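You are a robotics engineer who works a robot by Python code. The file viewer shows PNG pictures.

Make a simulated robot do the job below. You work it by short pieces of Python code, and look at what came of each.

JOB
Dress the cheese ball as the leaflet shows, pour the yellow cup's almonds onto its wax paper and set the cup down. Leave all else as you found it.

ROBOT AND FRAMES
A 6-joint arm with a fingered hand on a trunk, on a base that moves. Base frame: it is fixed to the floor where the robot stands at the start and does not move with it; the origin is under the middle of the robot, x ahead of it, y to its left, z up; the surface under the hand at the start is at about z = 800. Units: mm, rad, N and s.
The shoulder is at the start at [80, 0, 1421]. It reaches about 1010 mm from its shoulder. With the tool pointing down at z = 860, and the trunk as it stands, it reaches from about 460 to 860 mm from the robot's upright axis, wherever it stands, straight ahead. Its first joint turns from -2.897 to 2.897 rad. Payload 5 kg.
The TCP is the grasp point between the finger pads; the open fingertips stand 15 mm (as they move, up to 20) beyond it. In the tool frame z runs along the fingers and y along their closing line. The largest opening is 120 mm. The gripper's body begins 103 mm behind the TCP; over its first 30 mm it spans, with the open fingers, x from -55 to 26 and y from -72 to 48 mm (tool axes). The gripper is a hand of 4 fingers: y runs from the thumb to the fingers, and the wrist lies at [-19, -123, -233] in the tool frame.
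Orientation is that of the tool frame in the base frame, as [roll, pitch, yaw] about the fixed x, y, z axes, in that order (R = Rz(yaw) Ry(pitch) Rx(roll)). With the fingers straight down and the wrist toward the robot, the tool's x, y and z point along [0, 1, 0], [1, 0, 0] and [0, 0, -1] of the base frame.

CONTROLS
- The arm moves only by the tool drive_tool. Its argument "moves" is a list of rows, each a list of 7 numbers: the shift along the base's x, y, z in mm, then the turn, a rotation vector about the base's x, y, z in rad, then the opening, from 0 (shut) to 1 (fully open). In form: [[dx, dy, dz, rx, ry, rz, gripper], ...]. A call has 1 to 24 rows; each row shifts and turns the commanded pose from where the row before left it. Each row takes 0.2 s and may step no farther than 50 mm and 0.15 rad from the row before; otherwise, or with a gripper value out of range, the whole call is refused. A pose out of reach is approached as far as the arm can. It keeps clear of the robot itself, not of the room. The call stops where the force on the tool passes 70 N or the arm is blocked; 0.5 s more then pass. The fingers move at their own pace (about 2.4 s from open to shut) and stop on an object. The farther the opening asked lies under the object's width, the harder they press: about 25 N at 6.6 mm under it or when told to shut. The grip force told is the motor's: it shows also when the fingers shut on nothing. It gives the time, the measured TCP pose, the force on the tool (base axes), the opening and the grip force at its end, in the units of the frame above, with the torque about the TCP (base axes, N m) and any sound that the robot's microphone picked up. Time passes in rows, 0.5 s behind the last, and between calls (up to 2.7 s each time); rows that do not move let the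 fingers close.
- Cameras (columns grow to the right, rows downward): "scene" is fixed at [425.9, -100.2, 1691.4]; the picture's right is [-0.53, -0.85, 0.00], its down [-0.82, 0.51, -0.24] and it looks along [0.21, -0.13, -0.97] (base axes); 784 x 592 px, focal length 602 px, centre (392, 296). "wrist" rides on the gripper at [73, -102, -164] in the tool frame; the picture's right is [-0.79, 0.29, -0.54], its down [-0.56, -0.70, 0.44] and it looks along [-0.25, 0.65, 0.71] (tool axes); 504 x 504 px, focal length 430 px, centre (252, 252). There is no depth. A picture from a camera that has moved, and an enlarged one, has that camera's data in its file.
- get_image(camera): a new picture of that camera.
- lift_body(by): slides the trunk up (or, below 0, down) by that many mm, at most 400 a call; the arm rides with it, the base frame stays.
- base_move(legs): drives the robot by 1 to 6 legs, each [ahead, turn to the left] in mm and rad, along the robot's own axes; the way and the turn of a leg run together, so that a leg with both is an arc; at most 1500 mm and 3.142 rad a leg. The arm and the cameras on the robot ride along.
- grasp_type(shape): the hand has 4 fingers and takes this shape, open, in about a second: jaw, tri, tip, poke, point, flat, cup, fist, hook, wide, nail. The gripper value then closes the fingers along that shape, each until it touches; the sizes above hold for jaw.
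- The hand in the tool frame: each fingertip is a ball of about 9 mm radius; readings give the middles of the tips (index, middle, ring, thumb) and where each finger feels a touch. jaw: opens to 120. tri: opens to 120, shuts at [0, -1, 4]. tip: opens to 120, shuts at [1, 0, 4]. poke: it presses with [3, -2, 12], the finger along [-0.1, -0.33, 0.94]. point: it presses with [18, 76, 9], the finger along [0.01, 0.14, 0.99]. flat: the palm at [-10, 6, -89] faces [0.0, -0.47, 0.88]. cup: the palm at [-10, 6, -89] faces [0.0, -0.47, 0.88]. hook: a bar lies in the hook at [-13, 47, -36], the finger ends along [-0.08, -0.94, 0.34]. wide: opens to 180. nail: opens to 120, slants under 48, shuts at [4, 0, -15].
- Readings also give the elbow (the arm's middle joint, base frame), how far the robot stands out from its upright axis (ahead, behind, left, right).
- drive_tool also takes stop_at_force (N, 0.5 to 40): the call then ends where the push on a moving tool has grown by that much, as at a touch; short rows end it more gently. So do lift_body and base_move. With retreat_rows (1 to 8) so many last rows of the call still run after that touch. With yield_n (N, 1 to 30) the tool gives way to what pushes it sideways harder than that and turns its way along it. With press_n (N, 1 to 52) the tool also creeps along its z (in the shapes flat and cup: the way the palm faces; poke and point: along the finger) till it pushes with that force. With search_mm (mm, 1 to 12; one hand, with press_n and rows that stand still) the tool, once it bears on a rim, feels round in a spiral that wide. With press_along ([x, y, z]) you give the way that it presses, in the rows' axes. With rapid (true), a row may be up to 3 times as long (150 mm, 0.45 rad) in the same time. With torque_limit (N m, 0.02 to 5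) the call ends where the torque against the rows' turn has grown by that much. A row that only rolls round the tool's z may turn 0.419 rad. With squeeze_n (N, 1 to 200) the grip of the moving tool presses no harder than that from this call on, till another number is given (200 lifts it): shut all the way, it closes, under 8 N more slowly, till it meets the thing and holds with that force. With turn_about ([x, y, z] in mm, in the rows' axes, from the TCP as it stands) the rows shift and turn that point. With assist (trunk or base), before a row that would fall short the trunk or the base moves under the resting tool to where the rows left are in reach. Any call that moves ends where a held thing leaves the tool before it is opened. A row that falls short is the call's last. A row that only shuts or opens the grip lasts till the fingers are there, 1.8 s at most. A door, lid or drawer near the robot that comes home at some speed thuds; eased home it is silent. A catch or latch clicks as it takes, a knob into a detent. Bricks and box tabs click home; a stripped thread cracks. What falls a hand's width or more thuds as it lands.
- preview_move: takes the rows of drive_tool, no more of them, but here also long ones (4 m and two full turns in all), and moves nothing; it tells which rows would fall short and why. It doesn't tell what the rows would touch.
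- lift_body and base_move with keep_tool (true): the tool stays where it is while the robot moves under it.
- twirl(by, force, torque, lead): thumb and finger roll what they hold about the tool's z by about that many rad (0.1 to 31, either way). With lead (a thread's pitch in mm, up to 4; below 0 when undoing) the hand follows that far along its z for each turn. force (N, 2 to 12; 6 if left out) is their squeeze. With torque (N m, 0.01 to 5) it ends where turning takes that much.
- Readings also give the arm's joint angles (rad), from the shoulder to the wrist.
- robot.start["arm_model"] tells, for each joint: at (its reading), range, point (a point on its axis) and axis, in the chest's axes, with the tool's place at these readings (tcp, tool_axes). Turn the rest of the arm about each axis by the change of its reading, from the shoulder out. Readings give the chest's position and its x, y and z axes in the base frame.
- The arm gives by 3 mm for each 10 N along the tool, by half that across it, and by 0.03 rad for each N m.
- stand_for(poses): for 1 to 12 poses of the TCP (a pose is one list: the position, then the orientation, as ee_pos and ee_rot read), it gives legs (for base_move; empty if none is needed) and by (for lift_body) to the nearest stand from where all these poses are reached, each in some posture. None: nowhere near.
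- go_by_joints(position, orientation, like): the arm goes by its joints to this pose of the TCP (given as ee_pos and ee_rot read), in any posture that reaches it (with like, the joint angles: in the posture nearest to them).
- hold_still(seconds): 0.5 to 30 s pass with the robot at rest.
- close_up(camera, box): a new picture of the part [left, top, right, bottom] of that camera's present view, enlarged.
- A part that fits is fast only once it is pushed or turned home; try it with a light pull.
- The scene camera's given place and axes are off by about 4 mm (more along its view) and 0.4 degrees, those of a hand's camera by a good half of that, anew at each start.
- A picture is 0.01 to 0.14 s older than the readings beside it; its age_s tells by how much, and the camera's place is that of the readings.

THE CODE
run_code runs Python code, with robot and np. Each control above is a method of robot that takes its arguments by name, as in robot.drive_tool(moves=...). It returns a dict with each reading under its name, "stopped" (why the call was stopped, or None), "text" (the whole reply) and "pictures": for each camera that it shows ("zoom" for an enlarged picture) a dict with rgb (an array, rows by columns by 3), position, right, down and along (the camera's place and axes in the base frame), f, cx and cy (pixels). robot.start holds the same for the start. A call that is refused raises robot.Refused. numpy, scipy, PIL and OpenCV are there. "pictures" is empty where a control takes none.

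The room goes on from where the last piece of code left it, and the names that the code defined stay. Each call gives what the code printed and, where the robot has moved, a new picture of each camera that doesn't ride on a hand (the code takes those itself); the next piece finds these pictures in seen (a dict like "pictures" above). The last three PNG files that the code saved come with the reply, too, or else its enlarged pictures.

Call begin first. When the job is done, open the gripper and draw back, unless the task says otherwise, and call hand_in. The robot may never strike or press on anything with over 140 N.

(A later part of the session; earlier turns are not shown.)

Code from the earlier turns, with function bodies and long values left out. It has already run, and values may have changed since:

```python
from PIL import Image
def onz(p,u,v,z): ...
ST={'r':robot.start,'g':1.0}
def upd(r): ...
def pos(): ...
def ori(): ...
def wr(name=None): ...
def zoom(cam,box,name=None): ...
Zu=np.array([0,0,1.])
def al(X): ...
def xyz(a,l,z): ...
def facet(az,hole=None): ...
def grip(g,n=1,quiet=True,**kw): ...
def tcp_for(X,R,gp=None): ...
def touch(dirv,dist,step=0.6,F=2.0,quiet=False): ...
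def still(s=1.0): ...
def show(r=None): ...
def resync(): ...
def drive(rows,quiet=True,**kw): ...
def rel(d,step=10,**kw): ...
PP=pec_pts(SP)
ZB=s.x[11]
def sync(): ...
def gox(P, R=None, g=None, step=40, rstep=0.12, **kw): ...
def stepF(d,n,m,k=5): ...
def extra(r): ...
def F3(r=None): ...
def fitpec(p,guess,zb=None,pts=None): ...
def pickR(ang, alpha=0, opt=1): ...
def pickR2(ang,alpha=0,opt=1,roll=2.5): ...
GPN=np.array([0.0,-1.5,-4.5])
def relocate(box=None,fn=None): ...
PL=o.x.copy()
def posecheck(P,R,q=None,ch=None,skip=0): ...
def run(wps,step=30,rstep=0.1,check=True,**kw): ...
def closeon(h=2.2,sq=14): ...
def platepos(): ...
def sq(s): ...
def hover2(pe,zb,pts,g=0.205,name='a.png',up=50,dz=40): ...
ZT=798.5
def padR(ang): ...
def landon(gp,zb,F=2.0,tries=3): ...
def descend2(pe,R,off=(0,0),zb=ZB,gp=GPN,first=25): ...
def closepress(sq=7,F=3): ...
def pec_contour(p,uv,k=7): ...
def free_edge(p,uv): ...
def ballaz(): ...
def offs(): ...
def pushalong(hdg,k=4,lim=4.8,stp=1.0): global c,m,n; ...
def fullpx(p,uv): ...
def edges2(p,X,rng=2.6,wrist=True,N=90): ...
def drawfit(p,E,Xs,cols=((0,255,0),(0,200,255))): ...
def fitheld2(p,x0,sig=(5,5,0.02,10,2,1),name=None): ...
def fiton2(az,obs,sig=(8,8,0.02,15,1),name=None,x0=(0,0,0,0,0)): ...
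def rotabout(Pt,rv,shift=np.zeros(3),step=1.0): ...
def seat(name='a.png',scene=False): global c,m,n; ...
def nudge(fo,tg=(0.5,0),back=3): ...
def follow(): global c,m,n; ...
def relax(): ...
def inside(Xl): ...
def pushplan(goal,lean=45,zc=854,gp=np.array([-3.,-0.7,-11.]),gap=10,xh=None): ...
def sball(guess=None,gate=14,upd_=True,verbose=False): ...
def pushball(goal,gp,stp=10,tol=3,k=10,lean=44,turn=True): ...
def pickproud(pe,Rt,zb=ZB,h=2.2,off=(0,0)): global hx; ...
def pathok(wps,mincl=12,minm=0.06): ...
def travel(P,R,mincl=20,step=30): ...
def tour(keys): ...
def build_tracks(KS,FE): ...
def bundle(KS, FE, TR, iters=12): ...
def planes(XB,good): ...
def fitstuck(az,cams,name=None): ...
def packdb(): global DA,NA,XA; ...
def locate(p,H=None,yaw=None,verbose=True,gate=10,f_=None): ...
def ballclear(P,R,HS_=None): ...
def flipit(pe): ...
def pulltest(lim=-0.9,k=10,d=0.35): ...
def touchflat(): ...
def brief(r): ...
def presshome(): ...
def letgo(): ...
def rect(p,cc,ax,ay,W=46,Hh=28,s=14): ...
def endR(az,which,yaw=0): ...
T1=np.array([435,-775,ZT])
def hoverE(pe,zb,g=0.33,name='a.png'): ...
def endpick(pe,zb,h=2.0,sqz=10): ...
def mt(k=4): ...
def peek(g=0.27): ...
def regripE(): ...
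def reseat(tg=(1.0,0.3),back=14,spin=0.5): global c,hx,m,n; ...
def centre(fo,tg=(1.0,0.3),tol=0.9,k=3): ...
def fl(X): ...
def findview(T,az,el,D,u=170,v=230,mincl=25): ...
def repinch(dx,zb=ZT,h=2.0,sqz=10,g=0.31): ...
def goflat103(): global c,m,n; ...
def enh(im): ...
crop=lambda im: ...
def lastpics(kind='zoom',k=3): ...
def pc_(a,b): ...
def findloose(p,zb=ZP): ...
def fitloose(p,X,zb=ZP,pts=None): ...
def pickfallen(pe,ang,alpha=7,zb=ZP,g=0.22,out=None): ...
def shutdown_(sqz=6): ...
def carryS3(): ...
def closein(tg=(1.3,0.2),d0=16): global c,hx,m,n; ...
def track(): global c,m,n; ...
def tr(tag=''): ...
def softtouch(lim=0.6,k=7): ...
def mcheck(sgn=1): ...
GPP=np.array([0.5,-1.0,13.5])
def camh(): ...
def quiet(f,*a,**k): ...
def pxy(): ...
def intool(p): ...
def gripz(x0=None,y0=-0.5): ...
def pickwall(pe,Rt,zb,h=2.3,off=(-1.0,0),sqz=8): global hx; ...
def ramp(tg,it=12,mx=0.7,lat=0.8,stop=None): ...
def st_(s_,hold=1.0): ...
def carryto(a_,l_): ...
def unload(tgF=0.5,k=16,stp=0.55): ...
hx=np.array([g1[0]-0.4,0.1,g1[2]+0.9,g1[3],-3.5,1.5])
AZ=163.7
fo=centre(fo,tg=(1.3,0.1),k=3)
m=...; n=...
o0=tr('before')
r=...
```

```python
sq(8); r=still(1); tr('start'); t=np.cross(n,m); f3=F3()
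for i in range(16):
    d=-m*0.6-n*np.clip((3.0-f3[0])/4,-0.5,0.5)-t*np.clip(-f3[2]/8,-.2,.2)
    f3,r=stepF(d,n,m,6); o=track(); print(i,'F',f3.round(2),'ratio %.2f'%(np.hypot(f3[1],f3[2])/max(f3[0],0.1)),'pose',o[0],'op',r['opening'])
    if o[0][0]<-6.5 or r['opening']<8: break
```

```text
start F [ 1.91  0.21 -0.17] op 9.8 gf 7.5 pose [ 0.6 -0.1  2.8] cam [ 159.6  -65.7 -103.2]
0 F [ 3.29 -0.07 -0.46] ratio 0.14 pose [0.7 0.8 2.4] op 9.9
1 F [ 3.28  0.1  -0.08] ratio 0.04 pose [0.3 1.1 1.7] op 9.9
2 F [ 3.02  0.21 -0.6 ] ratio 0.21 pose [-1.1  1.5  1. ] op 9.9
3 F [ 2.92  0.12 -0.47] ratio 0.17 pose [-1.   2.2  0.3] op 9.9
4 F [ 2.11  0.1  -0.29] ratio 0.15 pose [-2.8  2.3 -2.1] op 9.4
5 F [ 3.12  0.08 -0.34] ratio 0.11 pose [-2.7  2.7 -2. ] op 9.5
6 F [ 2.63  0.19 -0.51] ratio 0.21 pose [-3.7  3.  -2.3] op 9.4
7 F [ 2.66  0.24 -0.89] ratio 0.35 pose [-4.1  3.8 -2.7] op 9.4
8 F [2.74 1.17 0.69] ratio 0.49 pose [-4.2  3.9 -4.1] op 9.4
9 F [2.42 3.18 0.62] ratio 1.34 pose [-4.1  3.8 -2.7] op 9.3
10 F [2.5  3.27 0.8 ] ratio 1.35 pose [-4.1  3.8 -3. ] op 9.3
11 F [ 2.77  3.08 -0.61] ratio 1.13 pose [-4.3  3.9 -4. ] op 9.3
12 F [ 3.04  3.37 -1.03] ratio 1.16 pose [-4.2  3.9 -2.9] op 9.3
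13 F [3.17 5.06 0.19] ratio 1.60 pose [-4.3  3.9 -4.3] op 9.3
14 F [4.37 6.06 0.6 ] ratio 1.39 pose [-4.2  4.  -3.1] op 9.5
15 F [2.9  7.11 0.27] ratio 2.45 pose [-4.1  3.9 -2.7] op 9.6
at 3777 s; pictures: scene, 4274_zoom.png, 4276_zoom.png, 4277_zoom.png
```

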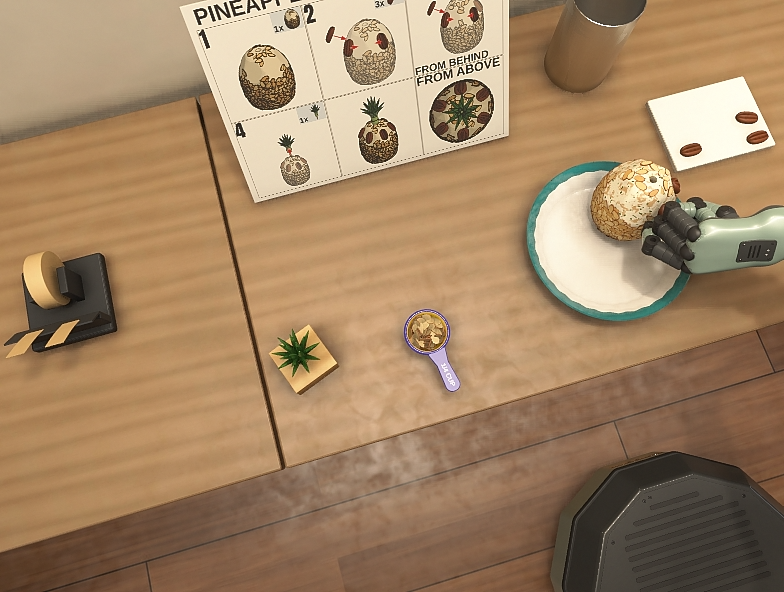

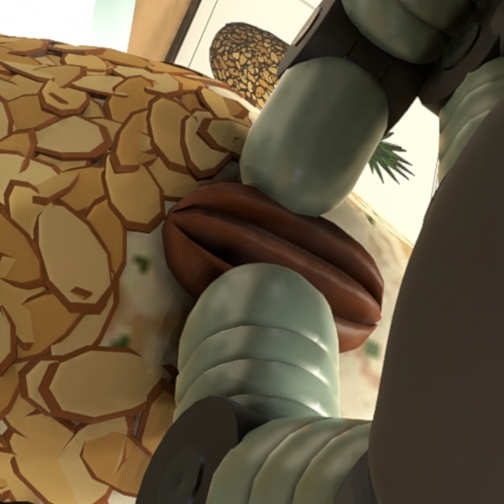

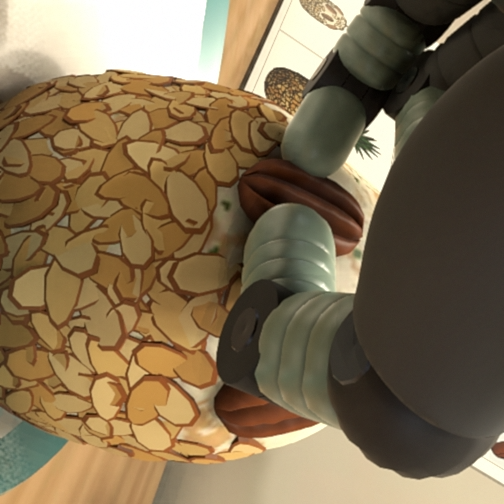

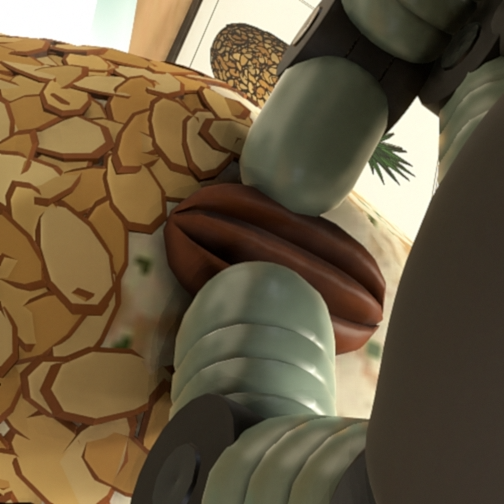

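```python
show(); z,x=relocate(); c,n,m=facet(AZ+x[3],x[:3]); t=np.cross(n,m); print(ballaz(),posecheck(pos(),ori()),gripz()); f3=F3()
for i in range(16):
    d=m*0.6-n*np.clip((2.8-f3[0])/4,-0.5,0.5)-t*np.clip(-f3[2]/8,-.2,.2)
    f3,r=stepF(d,n,m,6); o=track(); print(i,'F',f3.round(2),'ratio %.2f'%(np.hypot(f3[1],f3[2])/max(f3[0],0.1)),'pose',o[0],'op',r['opening'],r['ee_pos'],[x_ is not None for x_ in r['touch']])
    if o[0][0]>1.5 or r['opening']<8 or f3[1]<-1.6: break
z,x=relocate()
```

```text
[499.6, -586.6, 897.1] F [1.06, 0.19, 7.61] op 9.6 gf 8.0 (array([  5.7,  13.1, -15. ]), array([  3.2, -18.4, -17.4])) touch [[4.7, 6.9, -12.1], None, None, [1.3, -11.6, -7.5]] None
locate [ 535.6 -587.6  933.9   19.1] inliers 356 of 538 med 0.44
(52.7, 298.3) (9, 'iDIP', 'ball') [-0.1  -0.5   0.97 -0.46 -3.51  1.51]
0 F [ 2.95  4.36 -0.6 ] ratio 1.49 pose [-4.4  3.9 -4.3] op 9.6 [499.9, -586.5, 897.4] [True, False, False, True]
1 F [ 2.98  4.23 -0.74] ratio 1.44 pose [-4.3  3.9 -3.6] op 9.6 [499.9, -586.5, 897.4] [True, False, False, True]
2 F [ 2.88  0.77 -0.29] ratio 0.29 pose [-6.3  4.6 -3. ] op 9.6 [499.2, -586.1, 896.6] [True, False, False, True]
3 F [ 2.1  -0.38 -0.07] ratio 0.18 pose [-5.7  4.9 -3.9] op 9.2 [500.3, -585.9, 898.2] [True, False, False, True]
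4 F [ 2.07 -0.23 -0.09] ratio 0.12 pose [-5.6  5.1 -4.5] op 9.3 [499.8, -586.2, 898.5] [True, False, False, True]
5 F [ 2.35 -0.12 -0.51] ratio 0.22 pose [-5.5  5.1 -4.5] op 9.3 [500.1, -586.1, 898.1] [True, False, False, True]
6 F [ 2.34 -1.11 -0.25] ratio 0.49 pose [-5.6  5.1 -4.8] op 9.3 [502.4, -585.5, 896.6] [True, False, False, True]
7 F [ 2.39 -0.86 -0.24] ratio 0.37 pose [-3.7  5.2 -3.7] op 9.2 [500.6, -586.9, 899.0] [True, False, False, True]
8 F [ 1.88 -0.37  0.22] ratio 0.23 pose [-3.1  5.  -3.1] op 9.9 [501.0, -587.4, 899.1] [True, False, False, True]
9 F [ 3.01 -0.09 -0.12] ratio 0.05 pose [-2.9  5.7 -8.3] op 9.0 [503.3, -586.0, 900.3] [True, False, False, True]
10 F [ 2.84  0.19 -0.69] ratio 0.25 pose [-3.   6.1 -5.3] op 8.9 [501.5, -585.7, 899.7] [True, False, False, True]
11 F [ 1.67 -0.47  0.25] ratio 0.32 pose [-2.5  5.7 -5.7] op 9.7 [503.0, -585.7, 901.1] [True, False, False, True]
12 F [ 1.93 -0.34  0.02] ratio 0.18 pose [-2.2  5.7 -9. ] op 9.7 [503.2, -586.2, 901.4] [True, False, False, True]
13 F [ 2.18 -0.54  0.33] ratio 0.29 pose [ -1.9   6.1 -16. ] op 9.7 [503.3, -587.2, 903.4] [True, False, False, True]
14 F [ 2.84 -0.29 -0.1 ] ratio 0.11 pose [ -1.4   6.2 -16.9] op 9.7 [504.3, -586.8, 902.6] [True, False, False, True]
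15 F [ 2.85  0.1  -0.01] ratio 0.04 pose [ -1.    6.7 -16.8] op 9.9 [504.1, -586.8, 902.9] [True, False, False, True]
locate [ 538.  -586.7  933.4   22.5] inliers 397 of 577 med 0.39
at 3801 s; pictures: scene, 4327_zoom.png, 4328_zoom.png, 4329_zoom.png
```

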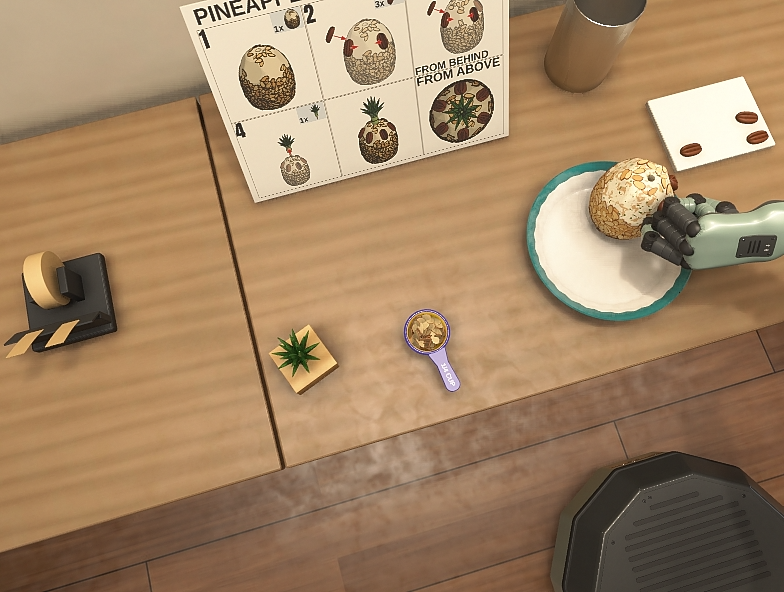

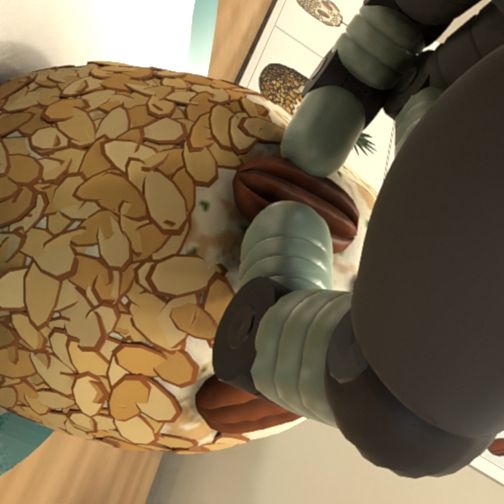

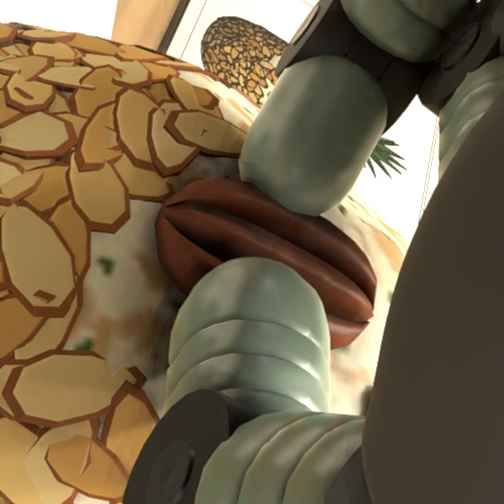

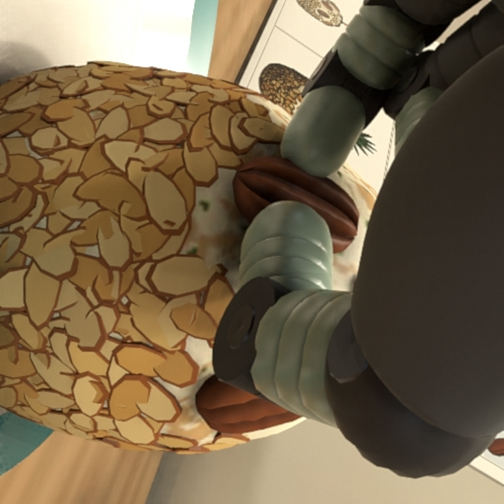

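```python
r=drive([[0,0,0,0,0,0,0]]*2,squeeze_n=6); r=rel(n*8,step=1.5); r=still(0.5); show(); r=rel(n*35,step=5); r=still(0.5); show(); g1=gripz(); print(g1)
print(sball(),platepos())
zb_=zoom('scene',[630,60,784,176],'a.png')
for u,v in ((95,213),(250,556),(575,90),(784,440)): print(onz(zb_,u,v,ZB).round(1),al(onz(zb_,u,v,ZB)).round(1))
```

```text
[498.9, -586.4, 905.7] F [-0.16, 0.09, -0.23] op 8.0 gf 6.1 (array([  5.2,  13.2, -14.4]), array([  2.8, -17.8, -16.2])) touch [[3.8, 6.1, -10.7], None, None, [3.3, -10.6, -6.8]] None
[467.4, -588.6, 924.2] F [0.08, 0.29, 0.29] op 8.0 gf 6.2 (array([  5.2,  13.2, -14.4]), array([  2.8, -17.8, -16.2])) touch [[3.8, 5.4, -10.1], None, None, [2.7, -11.3, -6.5]] None
[-0.37 -0.5  -2.35 16.95 -3.5   1.5 ]
(array([ 540.7, -586.6,  934. ,   22.6]), np.int64(2115)) [ 511.3 -541.2]
[ 670.9 -746.6  811.6] [ 853.5 -528.3  811.6]
[ 549.7 -714.   811.6] [ 728.  -531.   811.6]
[ 624.4 -907.1  811.6] [ 853.9 -695.4  811.6]
[ 492.5 -882.2  811.6] [ 720.3 -708.5  811.6]
at 3806 s; pictures: scene, a.png
```

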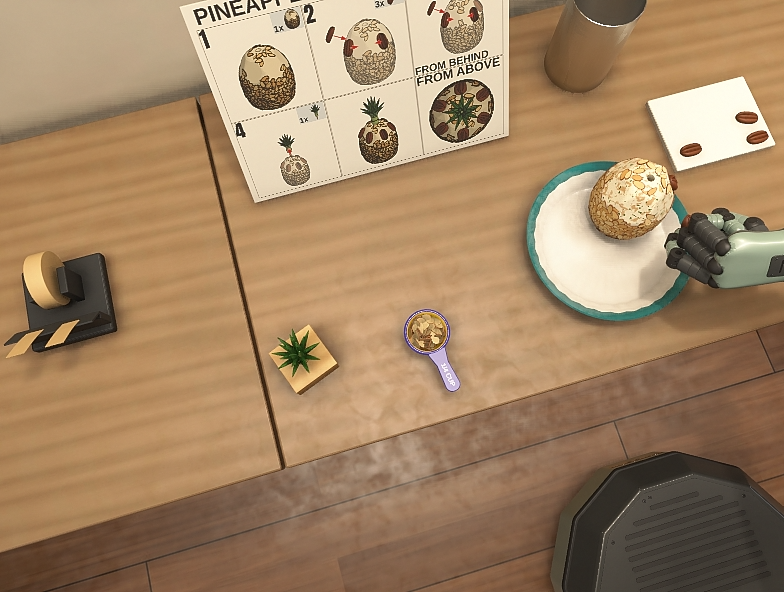

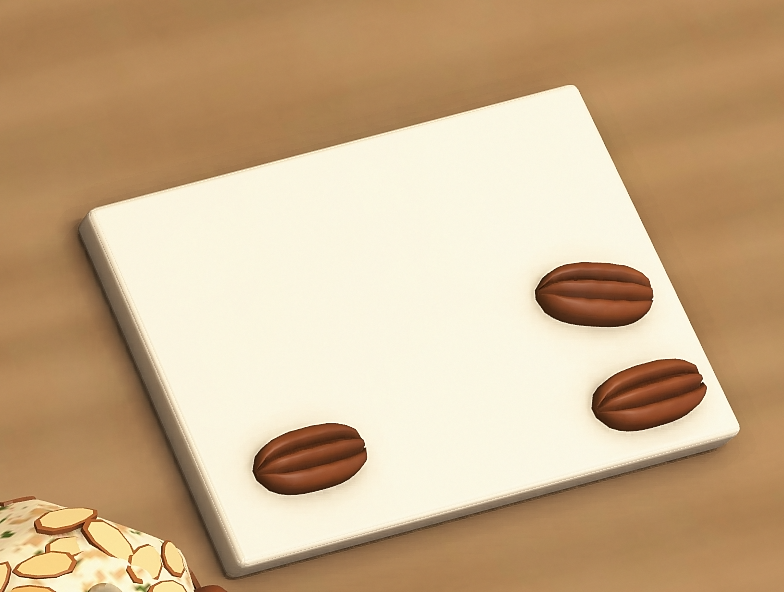

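```python
z0=zoom('wrist',[170,250,330,410])
PL[:2]=[511,-541]
Rk=pickR2(80,3,-1,1.5)
wps=[(ST['C']+[-20,-10,10],pickR(115,30,1)),(xyz(530,-520,920),pickR(95,8,1)),(xyz(590,-615,880),Rk)]
run(wps,step=12,rstep=0.06); r=still(0.5); show()
r=upd(robot.base_move(legs=[[70,0]])); resync(); print(al(list(r['robot x, y, heading'][:2])+[0])); show()
gp_=np.array([0.,-1.5,-4.5])
run([(tcp_for(xyz(752,-620,ZB+45),Rk,gp_),Rk),(tcp_for(xyz(752,-620,ZB+10),Rk,gp_),Rk)],step=12); r=still(0.5)
r=touch([0,0,-1],15,step=0.5,F=1.5,quiet=True); r=still(0.8); show(); print((pos()+ori().apply(gp_)))
z1=zoom('wrist',[170,250,330,410]); Image.fromarray(np.hstack([z0['rgb'],z1['rgb']])).save('a.png')
```

```text
wp [ 447. -598.  934.] ok True margin 0.61 minJ2 0.07 jump 0.15 (27, 'iDIP', 'ball') [-0.25  0.17  0.    1.93 -0.09 -1.3  -0.66]
 wp [ 363. -648.  920.] ok True margin 0.50 minJ2 0.08 jump 0.05 (32, 'iDIP', 'ball') [-0.01  0.08  0.    2.07  0.11 -1.5  -0.37]
 wp [ 394. -756.  880.] ok True margin 0.53 minJ2 0.10 jump 0.07 (89, 'iDIP', 'ball') [ 0.23  0.2   0.    1.78  0.26 -1.35 -0.3 ]
[392.9, -755.9, 878.6] F [-0.08, -0.09, 0.03] op 8.7 gf 6.7 (array([  5.6,  11.8, -14.4]), array([  3.7, -18.7, -15.9])) touch [[3.8, 5.4, -11.5], None, None, [2.4, -10.7, -7.0]] None
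[  19.15  -555.035    0.   ]
[460.4, -775.2, 877.0] F [-0.6, 0.4, 0.8] op 8.7 gf 6.0 (array([  5.6,  11.8, -14.4]), array([  3.7, -18.7, -15.9])) touch [[3.8, 6.5, -12.1], None, None, [1.6, -11.2, -7.5]] None
 wp [ 549. -806.  852.] ok True margin 0.70 minJ2 0.24 jump 0.11 (65, 'tIP', 'table') [ 0.2   0.4   0.    1.4   0.25 -1.17 -0.31]
 wp [ 549. -806.  817.] ok True margin 0.88 minJ2 0.40 jump 0.05 (30, 'tIP', 'table') [ 0.2   0.4   0.    1.31  0.26 -1.08 -0.34]
[548.3, -807.4, 809.6] F [-0.3, 0.03, 0.07] op 8.8 gf 5.9 (array([  4.8,  12.8, -13.8]), array([  3.5, -17.6, -16.7])) touch [[4.0, 6.5, -11.2], None, None, [4.5, -11.6, -7.8]] None
[ 546.643 -807.342  814.044]
at 3826 s; pictures: scene, a.png
```

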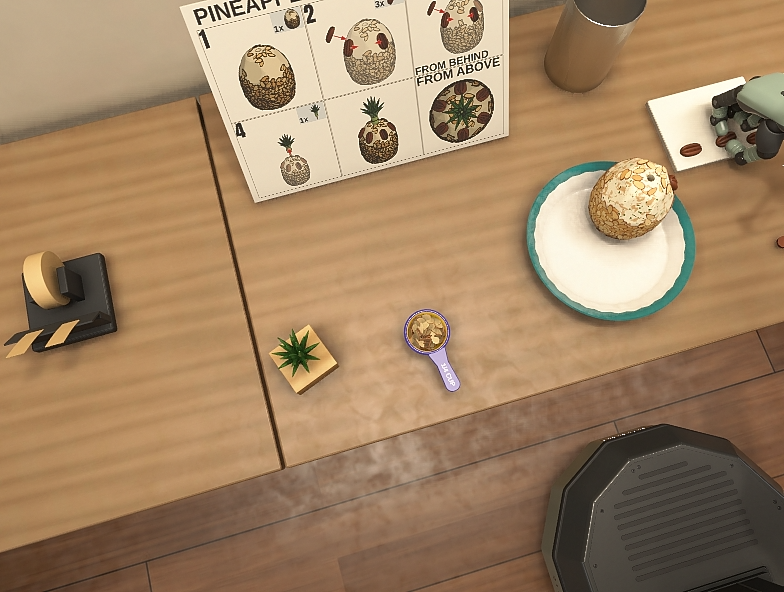

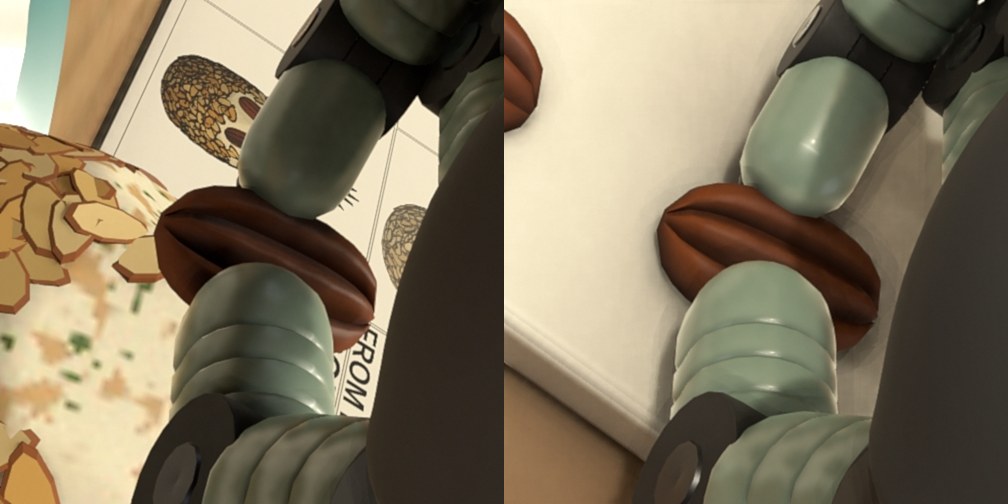

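```python
tz=landon(gp_,ZB-1.5,F=1.5)
r=drive([[0,0,0,0,0,0,0]]*2,squeeze_n=2); r=drive([[0,0,0,0,0,0,0.205]]*4); r=rel([0,0,14],step=4)
pe=hover2([*xyz(752,-620,0)[:2],78],ZB,PP,up=3,g=0.205); print(al([pe[0],pe[1],0]))
p=wr('b.png')
```

```text
[548.4, -807.4, 809.6] F [-0.12, 0.25, 0.58] op 8.8 gf 6.2 (array([  4.8,  12.8, -13.8]), array([  3.5, -17.6, -16.7])) touch [[4.6, 6.3, -12.7], None, None, [4.4, -10.3, -7.4]] None
[548.5, -807.5, 809.5] F [0.13, 0.34, 0.94] op 8.6 gf 6.3 (array([  4.8,  12.8, -13.8]), array([  3.5, -17.6, -16.7])) touch [[4.4, 6.2, -12.1], None, None, [3.8, -11.0, -7.3]] None
[548.5, -807.6, 809.5] F [0.1, -0.19, 0.95] op 8.6 gf 5.6 (array([  4.8,  12.8, -13.8]), array([  3.5, -17.6, -16.7])) touch [[4.1, 5.9, -12.2], None, None, [4.1, -10.9, -6.7]] None
tool point z 813.9443578245496
 wp [ 537. -826.  850.] ok True margin 0.82 minJ2 0.41 jump 0.05 (50, 'tIP', 'table') [ 0.21  0.41  0.    1.39  0.18 -1.18 -0.3 ]
 wp [ 537. -826.  847.] ok True margin 0.83 minJ2 0.41 jump 0.01 (60, 'iDIP', 'table') [ 0.21  0.41  0.    1.39  0.18 -1.17 -0.3 ]
pecan [ 548.87 -806.8    83.92] 0.11299245332531434
[ 753.25  -620.322    0.   ]
at 3838 s; pictures: scene, a.png, b.png
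```

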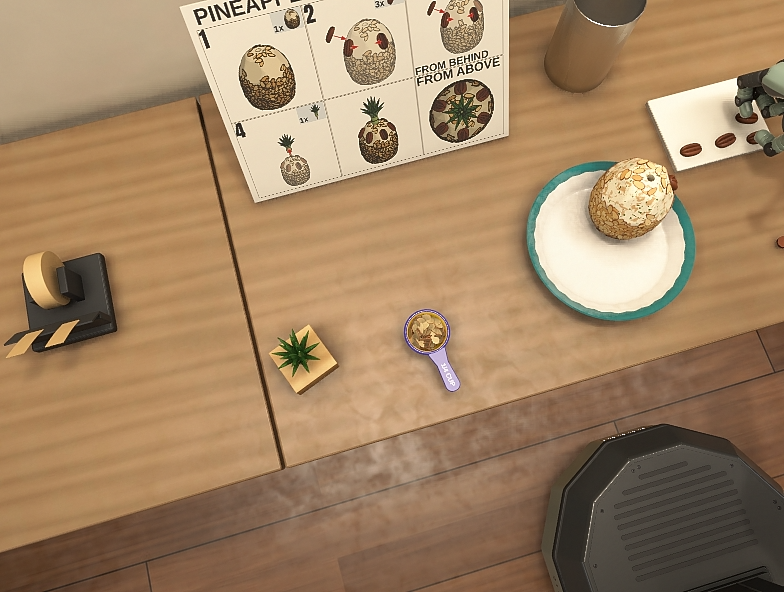

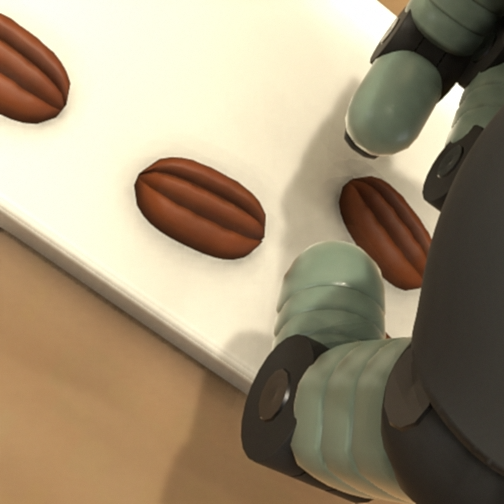

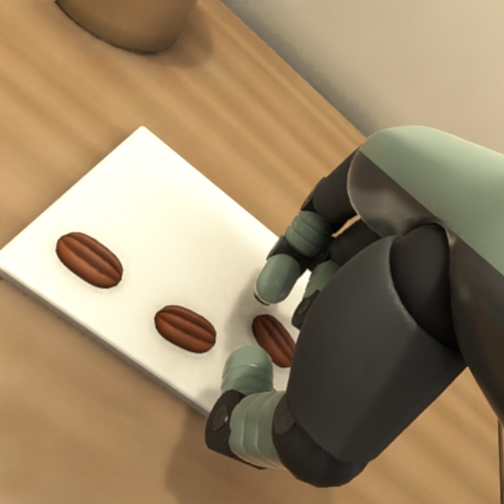

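```python
z=zoom('wrist',[90,230,330,470]); E1_=onz(z,0,203,ZB); E2_=onz(z,240,373,ZB); print(al(E1_),al(E2_))
ed=(E1_-E2_)/np.linalg.norm(E1_-E2_); eang=np.degrees(np.arctan2(ed[1],ed[0])); inw=np.cross(ed,Zu); print(eang,inw,(np.r_[pe[:2],ZB]-E1_)@inw)
EDGE=E2_+ed*((np.r_[pe[:2],ZB]-E2_)@ed)+inw*(9.8+2.5); print(EDGE,al(EDGE))
def nailmove(pe,zb,X,ang,zb2=None,via=None):
    Rt=pickR2(pe[2],3,-1,1.5); tz=descend2(pe,Rt,zb=zb,gp=GPN,off=(-1,0)); assert tz<zb+2.5
    z1,z2=closeon(1.2,6); assert ST['r']['opening']>8
    g1=gripz(); print(g1); Rk=pickR2(ang+g1[3]+3,3,-1,1.5); gp=np.array([g1[0]-1.0,-1.5,-4.5]); X=np.array(X,float)
    run((via or [])+[(tcp_for(X+[0,0,12],Rk,gp),Rk)],step=12,rstep=0.07); r=still(0.5)
    r=gox(tcp_for(X+[0,0,5],Rk,gp),Rk,step=2); r=touch([0,0,-1],9,step=0.5,F=1.5,quiet=True); r=still(0.8)
    if ST['r']['mean force'][2]<0.6: r=touch([0,0,-1],5,step=0.5,F=1.5,quiet=True); r=still(0.5)
    print('set',(pos()+ori().apply(gp)).round(1),ST['r']['mean force'])
    r=drive([[0,0,0,0,0,0,0]]*2,squeeze_n=2); r=drive([[0,0,0,0,0,0,0.205]]*4); r=rel([0,0,14],step=4)
nailmove(pe,ZB,EDGE,eang)
def totip(X,ang,zb):
    r=rel([0,0,50],step=15); r=upd(robot.grasp_type(shape='tip')); resync(); ST['g']=1.0; grip(0.24)
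    R=pickR(ang); P=tcp_for([X[0],X[1],zb+42],R,[0,0,13])+R.apply([-22,-8,0]); r=gox(P,R,step=10); r=still(0.5)
    z=zoom('wrist',[90,230,330,470],'a.png'); pe,e=fitpec(z,[X[0],X[1],ang],zb,PP); sync(); print(pe,e,(np.r_[pe[:2],ZB]-E1_)@inw); return pe
pe=totip(EDGE,eang,ZB)
```

```text
[ 725.762 -580.311  811.612] [ 724.874 -648.77   811.612]
72.95655107858629 [ 0.956 -0.293  0.   ] 28.00452242380857
[ 533.855 -802.197  811.612] [ 737.547 -620.118  811.612]
[550.5, -809.6, 806.5] F [-0.1, -0.01, 0.4] op 25.4 gf 0.0 (array([  3.6,  22. , -15.1]), array([  3.2, -23. , -17.1])) touch None None
tool point z 810.9429454348367
[550.6, -808.2, 807.4] F [0.08, 0.03, 0.63] op 12.0 gf 7.2 (array([  4.7,  14. , -13.9]), array([  3.1, -17.7, -16.5])) touch [[0.4, 8.3, -6.4], None, None, [-1.1, -11.1, -6.7]] None
[550.6, -808.2, 807.3] F [0.59, 0.15, 0.83] op 12.0 gf 5.9 (array([  5.5,  13.9, -14.8]), array([  3.1, -17.7, -17.1])) touch [[0.5, 7.4, -7.1], None, None, [-0.9, -11.1, -7.2]] None
[551.2, -808.5, 817.2] F [-0.08, 0.09, -0.16] op 12.0 gf 6.0 (array([  5.5,  13.9, -14.8]), array([  3.2, -19.3, -17.1])) touch [[-1.4, 7.1, -7.0], None, None, [-1.7, -11.0, -7.1]] None
[ 3.55 -0.5  -6.42 -4.7  -3.48  1.5 ]
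 wp [ 535. -805.  819.] ok True margin 0.93 minJ2 0.35 jump 0.10 (30, 'tIP', 'table') [ 0.17  0.35  0.    1.39  0.14 -1.07 -0.14]
set [ 534.3 -803.7  811.9] [-0.45, -0.07, 0.3]
[ 536.367 -805.043   72.668] 0.14451096671021518 15.535762600687926
at 3872 s; pictures: scene, a.png
```

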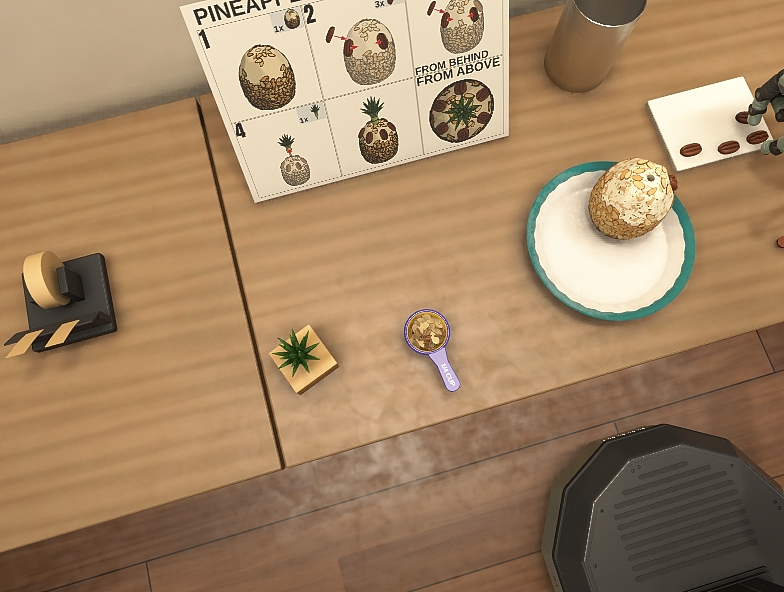

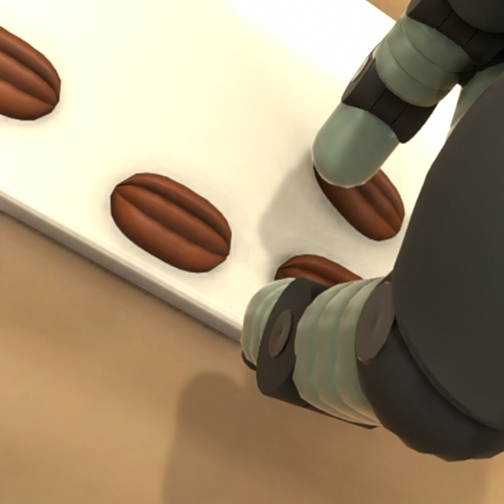

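```python
Rt=pickR2(pe[2],0,1,1.0); X=np.array([pe[0],pe[1],ZB]); grip(0.21)
r=gox(tcp_for(X+[0,0,20],Rt,GPP),Rt,step=8); r=gox(tcp_for(X+[0,0,6],Rt,GPP),Rt,step=3); r=still(0.5)
tz=landon(GPP,ZB-3.5); z0=zoom('wrist',[160,250,320,410]); show()
r=drive([[0,0,0,0,0,0,0]]*8,squeeze_n=3); r=still(0.8); show(); z1=zoom('wrist',[160,250,320,410])
r=drive([[0,0,2,0,0,0,0.0]]*4); r=still(1); show(); z2=zoom('wrist',[160,250,320,410])
Image.fromarray(np.hstack([z0['rgb'],z1['rgb'],z2['rgb']])).save('a.png')
```

```text
[536.8, -806.9, 828.6] F [-0.15, 0.18, 1.41] op 23.2 gf 0.1 (array([ 1.3, 21.8,  5.5]), array([ -0.3, -23.4,   3.1])) touch [[4.4, 23.9, 16.0], None, None, None] None
tool point z 815.0931457076756
[536.8, -806.9, 828.6] F [-0.15, 0.18, 1.41] op 23.2 gf 0.1 (array([ 1.3, 21.8,  5.5]), array([ -0.3, -23.4,   3.1])) touch [[4.4, 23.9, 16.0], None, None, None] None
[536.9, -806.9, 828.5] F [-0.06, 0.36, 1.84] op 4.3 gf 2.9 (array([3.3, 7.8, 5.1]), array([ -0.5, -13.1,   2.7])) touch [[2.2, 3.6, 7.9], None, None, [0.6, -7.9, 7.4]] None
clock:3885.3 | ee_pos:[536.5, -805.9, 834.8] | ee_rot:[3.132, -0.005, 1.27] | ft_force:[-0.1, -1.1, 0.2] | moment:[0.01, 0.0, 0.0] | opening:0.0 | grip_force:2.8 | joint angles:[0.161, 0.361, 0.0, 1.419, 0.099, -1.131, -0.154] | elbow:[105.8, -642.5, 1034.2] | STOP: stopped in row 4: the held thing left the tool; the commanded pose is now the measured one
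    joints allow a turn about the tool's z of: [1.92, -1.396] / stopped in row 4: the held thing left the tool; the commanded pose is now the measured one
[536.4, -805.9, 834.7] F [0.11, 0.09, -0.03] op 0.0 gf 2.8 (array([2.6, 5.8, 5.2]), array([ -0.1, -10.2,   2.5])) touch None None
at 3886 s; pictures: scene, a.png
```

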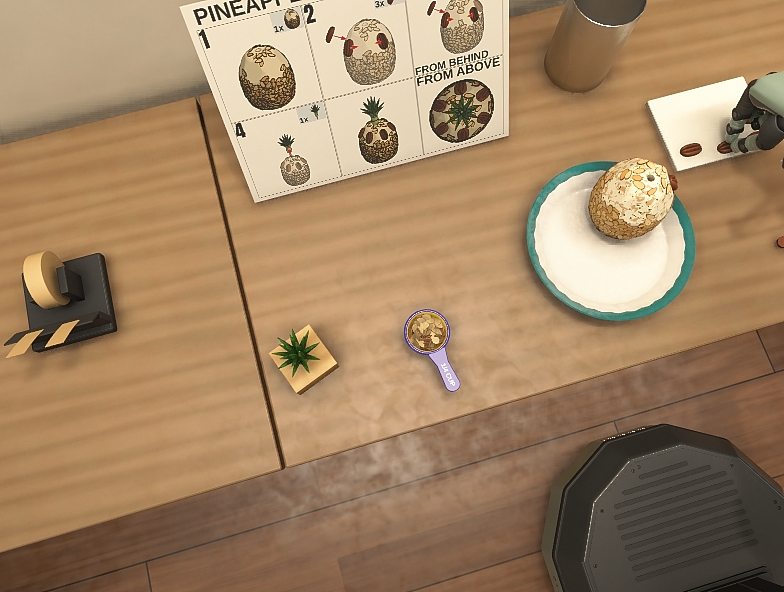

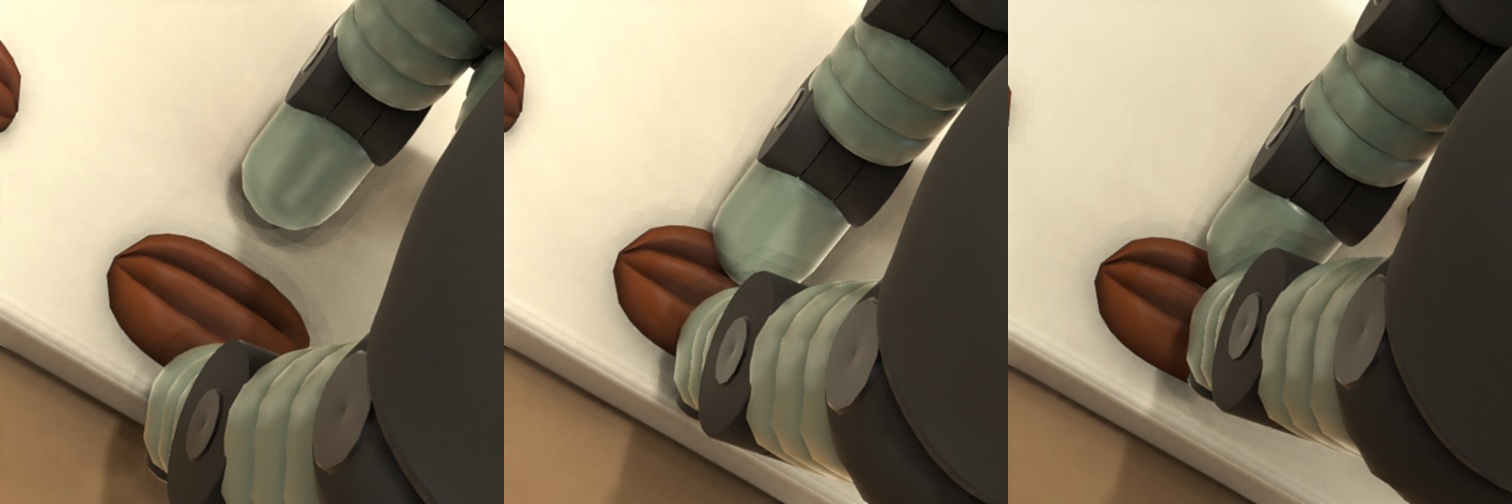

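```python
r=rel([0,0,50],step=10); r=upd(robot.grasp_type(shape='nail')); resync(); ST['g']=1.0
pe=hover2([536.4,-805,73],ZB,PP,up=4,g=0.205)
nailmove(pe,ZB,T1,140,via=[(np.array([530,-800,850.]),None),(np.array([450,-780,850.]),pickR(120))])
r=rel([0,0,30],step=10); pe=hoverE(np.array([T1[0],T1[1],140.]),ZT)
```

```text
wp [ 524. -824.  851.] ok True margin 0.78 minJ2 0.37 jump 0.04 (64, 'iDIP', 'table') [ 0.2   0.37  0.    1.46  0.12 -1.19 -0.19]
 wp [ 524. -824.  847.] ok True margin 0.82 minJ2 0.37 jump 0.01 (60, 'iDIP', 'table') [ 0.2   0.37  0.    1.45  0.12 -1.18 -0.2 ]
pecan [ 538.861 -803.826   77.478] 0.118454130741248
[539.0, -804.1, 806.3] F [0.2, -0.11, 1.25] op 25.4 gf 0.1 (array([  3.4,  20.7, -14.5]), array([  2.9, -22.6, -16.9])) touch [None, None, None, [-2.1, -15.9, -7.2]] None
tool point z 810.757714115573
[539.9, -805.9, 806.9] F [0.74, -0.1, 2.2] op 11.2 gf 7.4 (array([  4.8,  14.1, -14.8]), array([  2.8, -17.8, -16.2])) touch [[0.4, 6.6, -6.8], None, None, [-0.3, -11.3, -7.1]] None
[539.9, -805.7, 806.9] F [0.09, -0.56, 2.99] op 11.1 gf 6.0 (array([  4.8,  14.1, -14.8]), array([  2.8, -17.8, -16.2])) touch [[-0.1, 7.4, -7.0], None, None, [-1.3, -10.9, -6.7]] None
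[539.7, -804.8, 815.6] F [-0.19, -0.06, 0.14] op 10.8 gf 5.6 (array([  4.8,  14.1, -14.8]), array([  2.8, -17.8, -16.2])) touch [[-0.1, 7.2, -7.7], None, None, [-1.2, -11.0, -7.2]] None
[ 2.66 -0.5  -6.94 -1.19 -3.49  1.5 ]
 wp [ 530. -800.  850.] ok True margin 0.82 minJ2 0.36 jump 0.07 (46, 'tIP', 'table') [ 0.2   0.36  0.    1.46  0.22 -1.19 -0.26]
 wp [ 450. -780.  850.] ok True margin 0.46 minJ2 0.33 jump 0.12 (63, 'iDIP', 'table') [ 0.33  0.33  0.    1.51  0.58 -1.54 -1.07]
 wp [ 437. -775.  806.] ok True margin 0.36 minJ2 0.36 jump 0.10 (19, 'tIP', 'table') [ 0.36  0.45  0.    1.19  0.68 -1.65 -1.48]
set [ 436.2 -775.7  800.3] [-0.07, -0.19, 0.64]
 wp [ 416. -793.  841.] ok True margin 0.32 minJ2 0.08 jump 0.12 (53, 'iDIP', 'table') [ 0.13  0.08  0.    1.83 -0.17 -1.29  0.28]
 wp [ 416. -793.  836.] ok True margin 0.74 minJ2 0.08 jump 0.01 (49, 'iDIP', 'table') [ 0.13  0.08  0.    1.82 -0.17 -1.27  0.28]
pecan [ 436.695 -778.386  142.749] 0.15336275208647784
at 3929 s; pictures: scene, a.png
```

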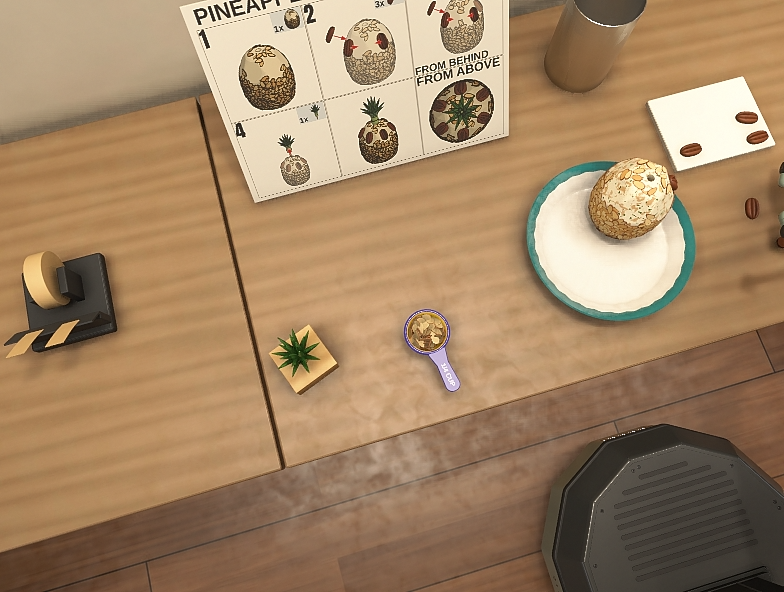

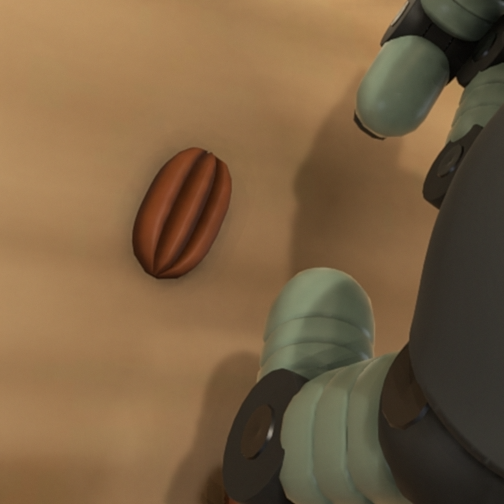

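```python
import time,inspect
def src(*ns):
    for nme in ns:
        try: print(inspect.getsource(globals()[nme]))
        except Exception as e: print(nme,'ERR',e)
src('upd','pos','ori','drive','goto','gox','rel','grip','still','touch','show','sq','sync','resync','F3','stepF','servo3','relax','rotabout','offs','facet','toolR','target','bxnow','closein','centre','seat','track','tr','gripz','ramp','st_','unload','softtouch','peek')
```

```text
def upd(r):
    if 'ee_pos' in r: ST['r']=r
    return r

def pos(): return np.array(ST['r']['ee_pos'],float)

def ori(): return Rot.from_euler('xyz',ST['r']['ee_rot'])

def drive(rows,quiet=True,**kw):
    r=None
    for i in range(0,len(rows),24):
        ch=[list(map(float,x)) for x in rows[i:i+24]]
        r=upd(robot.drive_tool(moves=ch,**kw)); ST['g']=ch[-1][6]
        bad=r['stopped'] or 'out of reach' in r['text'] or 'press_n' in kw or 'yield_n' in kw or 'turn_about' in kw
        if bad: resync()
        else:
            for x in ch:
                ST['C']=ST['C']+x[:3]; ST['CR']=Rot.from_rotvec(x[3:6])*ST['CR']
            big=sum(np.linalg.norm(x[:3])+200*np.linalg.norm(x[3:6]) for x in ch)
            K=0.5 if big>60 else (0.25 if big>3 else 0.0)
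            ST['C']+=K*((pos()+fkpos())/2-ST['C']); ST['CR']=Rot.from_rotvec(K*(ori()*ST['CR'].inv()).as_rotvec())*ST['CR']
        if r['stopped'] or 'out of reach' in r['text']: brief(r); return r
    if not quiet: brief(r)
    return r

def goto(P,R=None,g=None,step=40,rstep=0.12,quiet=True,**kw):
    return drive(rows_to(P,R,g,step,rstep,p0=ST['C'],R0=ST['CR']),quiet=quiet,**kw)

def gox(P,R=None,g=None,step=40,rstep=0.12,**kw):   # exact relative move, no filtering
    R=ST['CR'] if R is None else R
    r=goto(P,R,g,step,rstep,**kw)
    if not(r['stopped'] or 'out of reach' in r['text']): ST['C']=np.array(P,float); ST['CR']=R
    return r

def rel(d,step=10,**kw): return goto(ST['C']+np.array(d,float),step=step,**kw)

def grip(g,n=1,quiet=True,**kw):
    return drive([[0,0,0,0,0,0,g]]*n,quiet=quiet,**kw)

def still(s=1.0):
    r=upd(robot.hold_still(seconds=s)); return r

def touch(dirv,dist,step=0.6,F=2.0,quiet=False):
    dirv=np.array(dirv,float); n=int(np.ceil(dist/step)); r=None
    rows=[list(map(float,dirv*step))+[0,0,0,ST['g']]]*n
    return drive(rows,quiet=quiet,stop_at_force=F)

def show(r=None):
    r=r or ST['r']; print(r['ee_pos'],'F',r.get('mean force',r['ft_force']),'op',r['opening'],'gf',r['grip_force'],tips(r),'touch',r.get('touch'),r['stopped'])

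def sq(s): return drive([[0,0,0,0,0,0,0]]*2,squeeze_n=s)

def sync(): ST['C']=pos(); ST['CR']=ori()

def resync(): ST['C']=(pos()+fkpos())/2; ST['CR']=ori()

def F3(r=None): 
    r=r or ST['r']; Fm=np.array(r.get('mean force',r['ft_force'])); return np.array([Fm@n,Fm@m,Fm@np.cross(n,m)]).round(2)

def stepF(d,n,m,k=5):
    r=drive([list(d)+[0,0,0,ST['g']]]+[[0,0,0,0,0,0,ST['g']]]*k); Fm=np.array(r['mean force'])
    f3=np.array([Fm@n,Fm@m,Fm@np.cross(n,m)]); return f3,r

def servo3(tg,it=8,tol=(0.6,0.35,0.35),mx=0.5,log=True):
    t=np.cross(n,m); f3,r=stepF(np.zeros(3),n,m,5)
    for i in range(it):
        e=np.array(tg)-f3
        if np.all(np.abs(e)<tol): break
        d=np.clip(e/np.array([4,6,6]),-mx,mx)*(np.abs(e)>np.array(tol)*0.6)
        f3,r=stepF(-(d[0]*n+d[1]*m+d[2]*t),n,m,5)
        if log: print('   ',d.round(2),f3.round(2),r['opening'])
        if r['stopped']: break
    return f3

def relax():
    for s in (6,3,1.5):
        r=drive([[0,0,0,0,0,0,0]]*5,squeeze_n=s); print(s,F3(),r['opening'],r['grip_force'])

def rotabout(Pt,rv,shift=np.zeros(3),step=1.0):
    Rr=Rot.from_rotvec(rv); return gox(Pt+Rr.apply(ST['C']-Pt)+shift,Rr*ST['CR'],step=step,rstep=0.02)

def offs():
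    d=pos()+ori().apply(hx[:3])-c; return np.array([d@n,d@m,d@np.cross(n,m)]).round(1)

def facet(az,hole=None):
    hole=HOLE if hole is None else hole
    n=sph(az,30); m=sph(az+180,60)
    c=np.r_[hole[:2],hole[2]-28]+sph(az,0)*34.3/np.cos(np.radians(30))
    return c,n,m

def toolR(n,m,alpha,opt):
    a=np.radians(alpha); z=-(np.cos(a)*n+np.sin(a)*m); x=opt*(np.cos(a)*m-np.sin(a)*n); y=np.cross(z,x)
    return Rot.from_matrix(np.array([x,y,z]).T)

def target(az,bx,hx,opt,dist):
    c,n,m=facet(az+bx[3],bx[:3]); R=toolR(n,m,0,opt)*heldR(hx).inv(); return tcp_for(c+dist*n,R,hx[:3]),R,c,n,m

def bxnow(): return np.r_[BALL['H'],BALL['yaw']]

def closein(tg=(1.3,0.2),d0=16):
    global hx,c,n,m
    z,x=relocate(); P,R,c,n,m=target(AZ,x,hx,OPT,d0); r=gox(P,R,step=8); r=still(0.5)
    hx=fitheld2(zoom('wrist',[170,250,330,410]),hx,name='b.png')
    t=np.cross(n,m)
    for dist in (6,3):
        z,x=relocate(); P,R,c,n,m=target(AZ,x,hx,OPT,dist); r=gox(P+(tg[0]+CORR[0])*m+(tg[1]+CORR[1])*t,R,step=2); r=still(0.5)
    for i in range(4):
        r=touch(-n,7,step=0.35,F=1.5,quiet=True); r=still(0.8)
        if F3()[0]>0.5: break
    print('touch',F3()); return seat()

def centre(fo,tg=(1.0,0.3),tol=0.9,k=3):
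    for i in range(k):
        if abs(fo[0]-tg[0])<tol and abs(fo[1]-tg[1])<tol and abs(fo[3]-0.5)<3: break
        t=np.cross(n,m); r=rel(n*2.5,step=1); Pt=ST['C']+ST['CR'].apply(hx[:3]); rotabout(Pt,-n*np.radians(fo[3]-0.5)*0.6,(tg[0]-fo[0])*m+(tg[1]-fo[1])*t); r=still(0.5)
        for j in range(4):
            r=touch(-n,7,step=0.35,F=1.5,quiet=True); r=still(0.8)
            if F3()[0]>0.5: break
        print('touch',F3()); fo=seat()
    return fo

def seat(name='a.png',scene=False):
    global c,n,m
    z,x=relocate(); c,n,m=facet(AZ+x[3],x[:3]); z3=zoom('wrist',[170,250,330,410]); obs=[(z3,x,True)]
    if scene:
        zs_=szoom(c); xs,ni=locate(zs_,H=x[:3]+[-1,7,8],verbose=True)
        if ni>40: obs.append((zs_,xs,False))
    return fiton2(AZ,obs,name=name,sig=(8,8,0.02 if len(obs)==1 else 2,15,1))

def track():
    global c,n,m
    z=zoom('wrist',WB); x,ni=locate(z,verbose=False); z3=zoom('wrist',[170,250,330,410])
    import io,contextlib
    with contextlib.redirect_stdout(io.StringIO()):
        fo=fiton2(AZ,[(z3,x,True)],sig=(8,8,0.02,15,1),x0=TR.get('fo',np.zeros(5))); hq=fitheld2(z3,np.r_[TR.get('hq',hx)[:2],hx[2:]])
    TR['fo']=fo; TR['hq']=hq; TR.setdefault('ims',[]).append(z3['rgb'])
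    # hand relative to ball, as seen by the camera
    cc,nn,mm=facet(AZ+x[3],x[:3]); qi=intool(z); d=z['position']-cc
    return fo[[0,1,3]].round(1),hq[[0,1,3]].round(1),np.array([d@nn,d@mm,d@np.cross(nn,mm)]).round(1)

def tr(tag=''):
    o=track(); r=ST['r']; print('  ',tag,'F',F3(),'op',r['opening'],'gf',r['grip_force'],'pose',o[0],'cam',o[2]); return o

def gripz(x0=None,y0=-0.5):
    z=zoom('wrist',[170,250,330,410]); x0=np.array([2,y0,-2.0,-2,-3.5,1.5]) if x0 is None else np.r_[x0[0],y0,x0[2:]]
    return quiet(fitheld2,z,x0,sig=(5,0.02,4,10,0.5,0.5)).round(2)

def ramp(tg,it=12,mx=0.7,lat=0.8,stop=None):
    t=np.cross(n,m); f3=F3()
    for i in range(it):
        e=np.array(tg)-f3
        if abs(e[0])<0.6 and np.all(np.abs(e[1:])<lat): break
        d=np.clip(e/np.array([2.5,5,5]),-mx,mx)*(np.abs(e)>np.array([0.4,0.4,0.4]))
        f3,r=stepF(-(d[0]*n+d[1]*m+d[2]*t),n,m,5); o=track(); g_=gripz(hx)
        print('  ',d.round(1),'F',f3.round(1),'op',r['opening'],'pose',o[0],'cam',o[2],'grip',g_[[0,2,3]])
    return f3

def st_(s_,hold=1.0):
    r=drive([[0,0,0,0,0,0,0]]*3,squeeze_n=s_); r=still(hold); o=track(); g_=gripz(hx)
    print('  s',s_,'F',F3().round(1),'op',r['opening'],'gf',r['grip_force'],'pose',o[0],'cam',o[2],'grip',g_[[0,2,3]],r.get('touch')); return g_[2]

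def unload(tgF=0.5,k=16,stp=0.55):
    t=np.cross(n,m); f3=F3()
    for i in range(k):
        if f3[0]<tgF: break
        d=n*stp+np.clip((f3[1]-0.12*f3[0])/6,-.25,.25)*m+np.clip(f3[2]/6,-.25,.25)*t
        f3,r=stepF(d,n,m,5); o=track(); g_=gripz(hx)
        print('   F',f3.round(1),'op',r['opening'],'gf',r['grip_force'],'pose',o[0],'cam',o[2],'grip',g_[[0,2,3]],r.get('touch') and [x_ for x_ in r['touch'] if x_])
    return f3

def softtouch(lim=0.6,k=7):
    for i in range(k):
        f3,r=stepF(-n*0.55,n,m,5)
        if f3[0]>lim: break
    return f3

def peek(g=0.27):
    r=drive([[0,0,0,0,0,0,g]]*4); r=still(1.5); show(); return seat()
at 3929 s; pictures: none, as the robot has not moved
```

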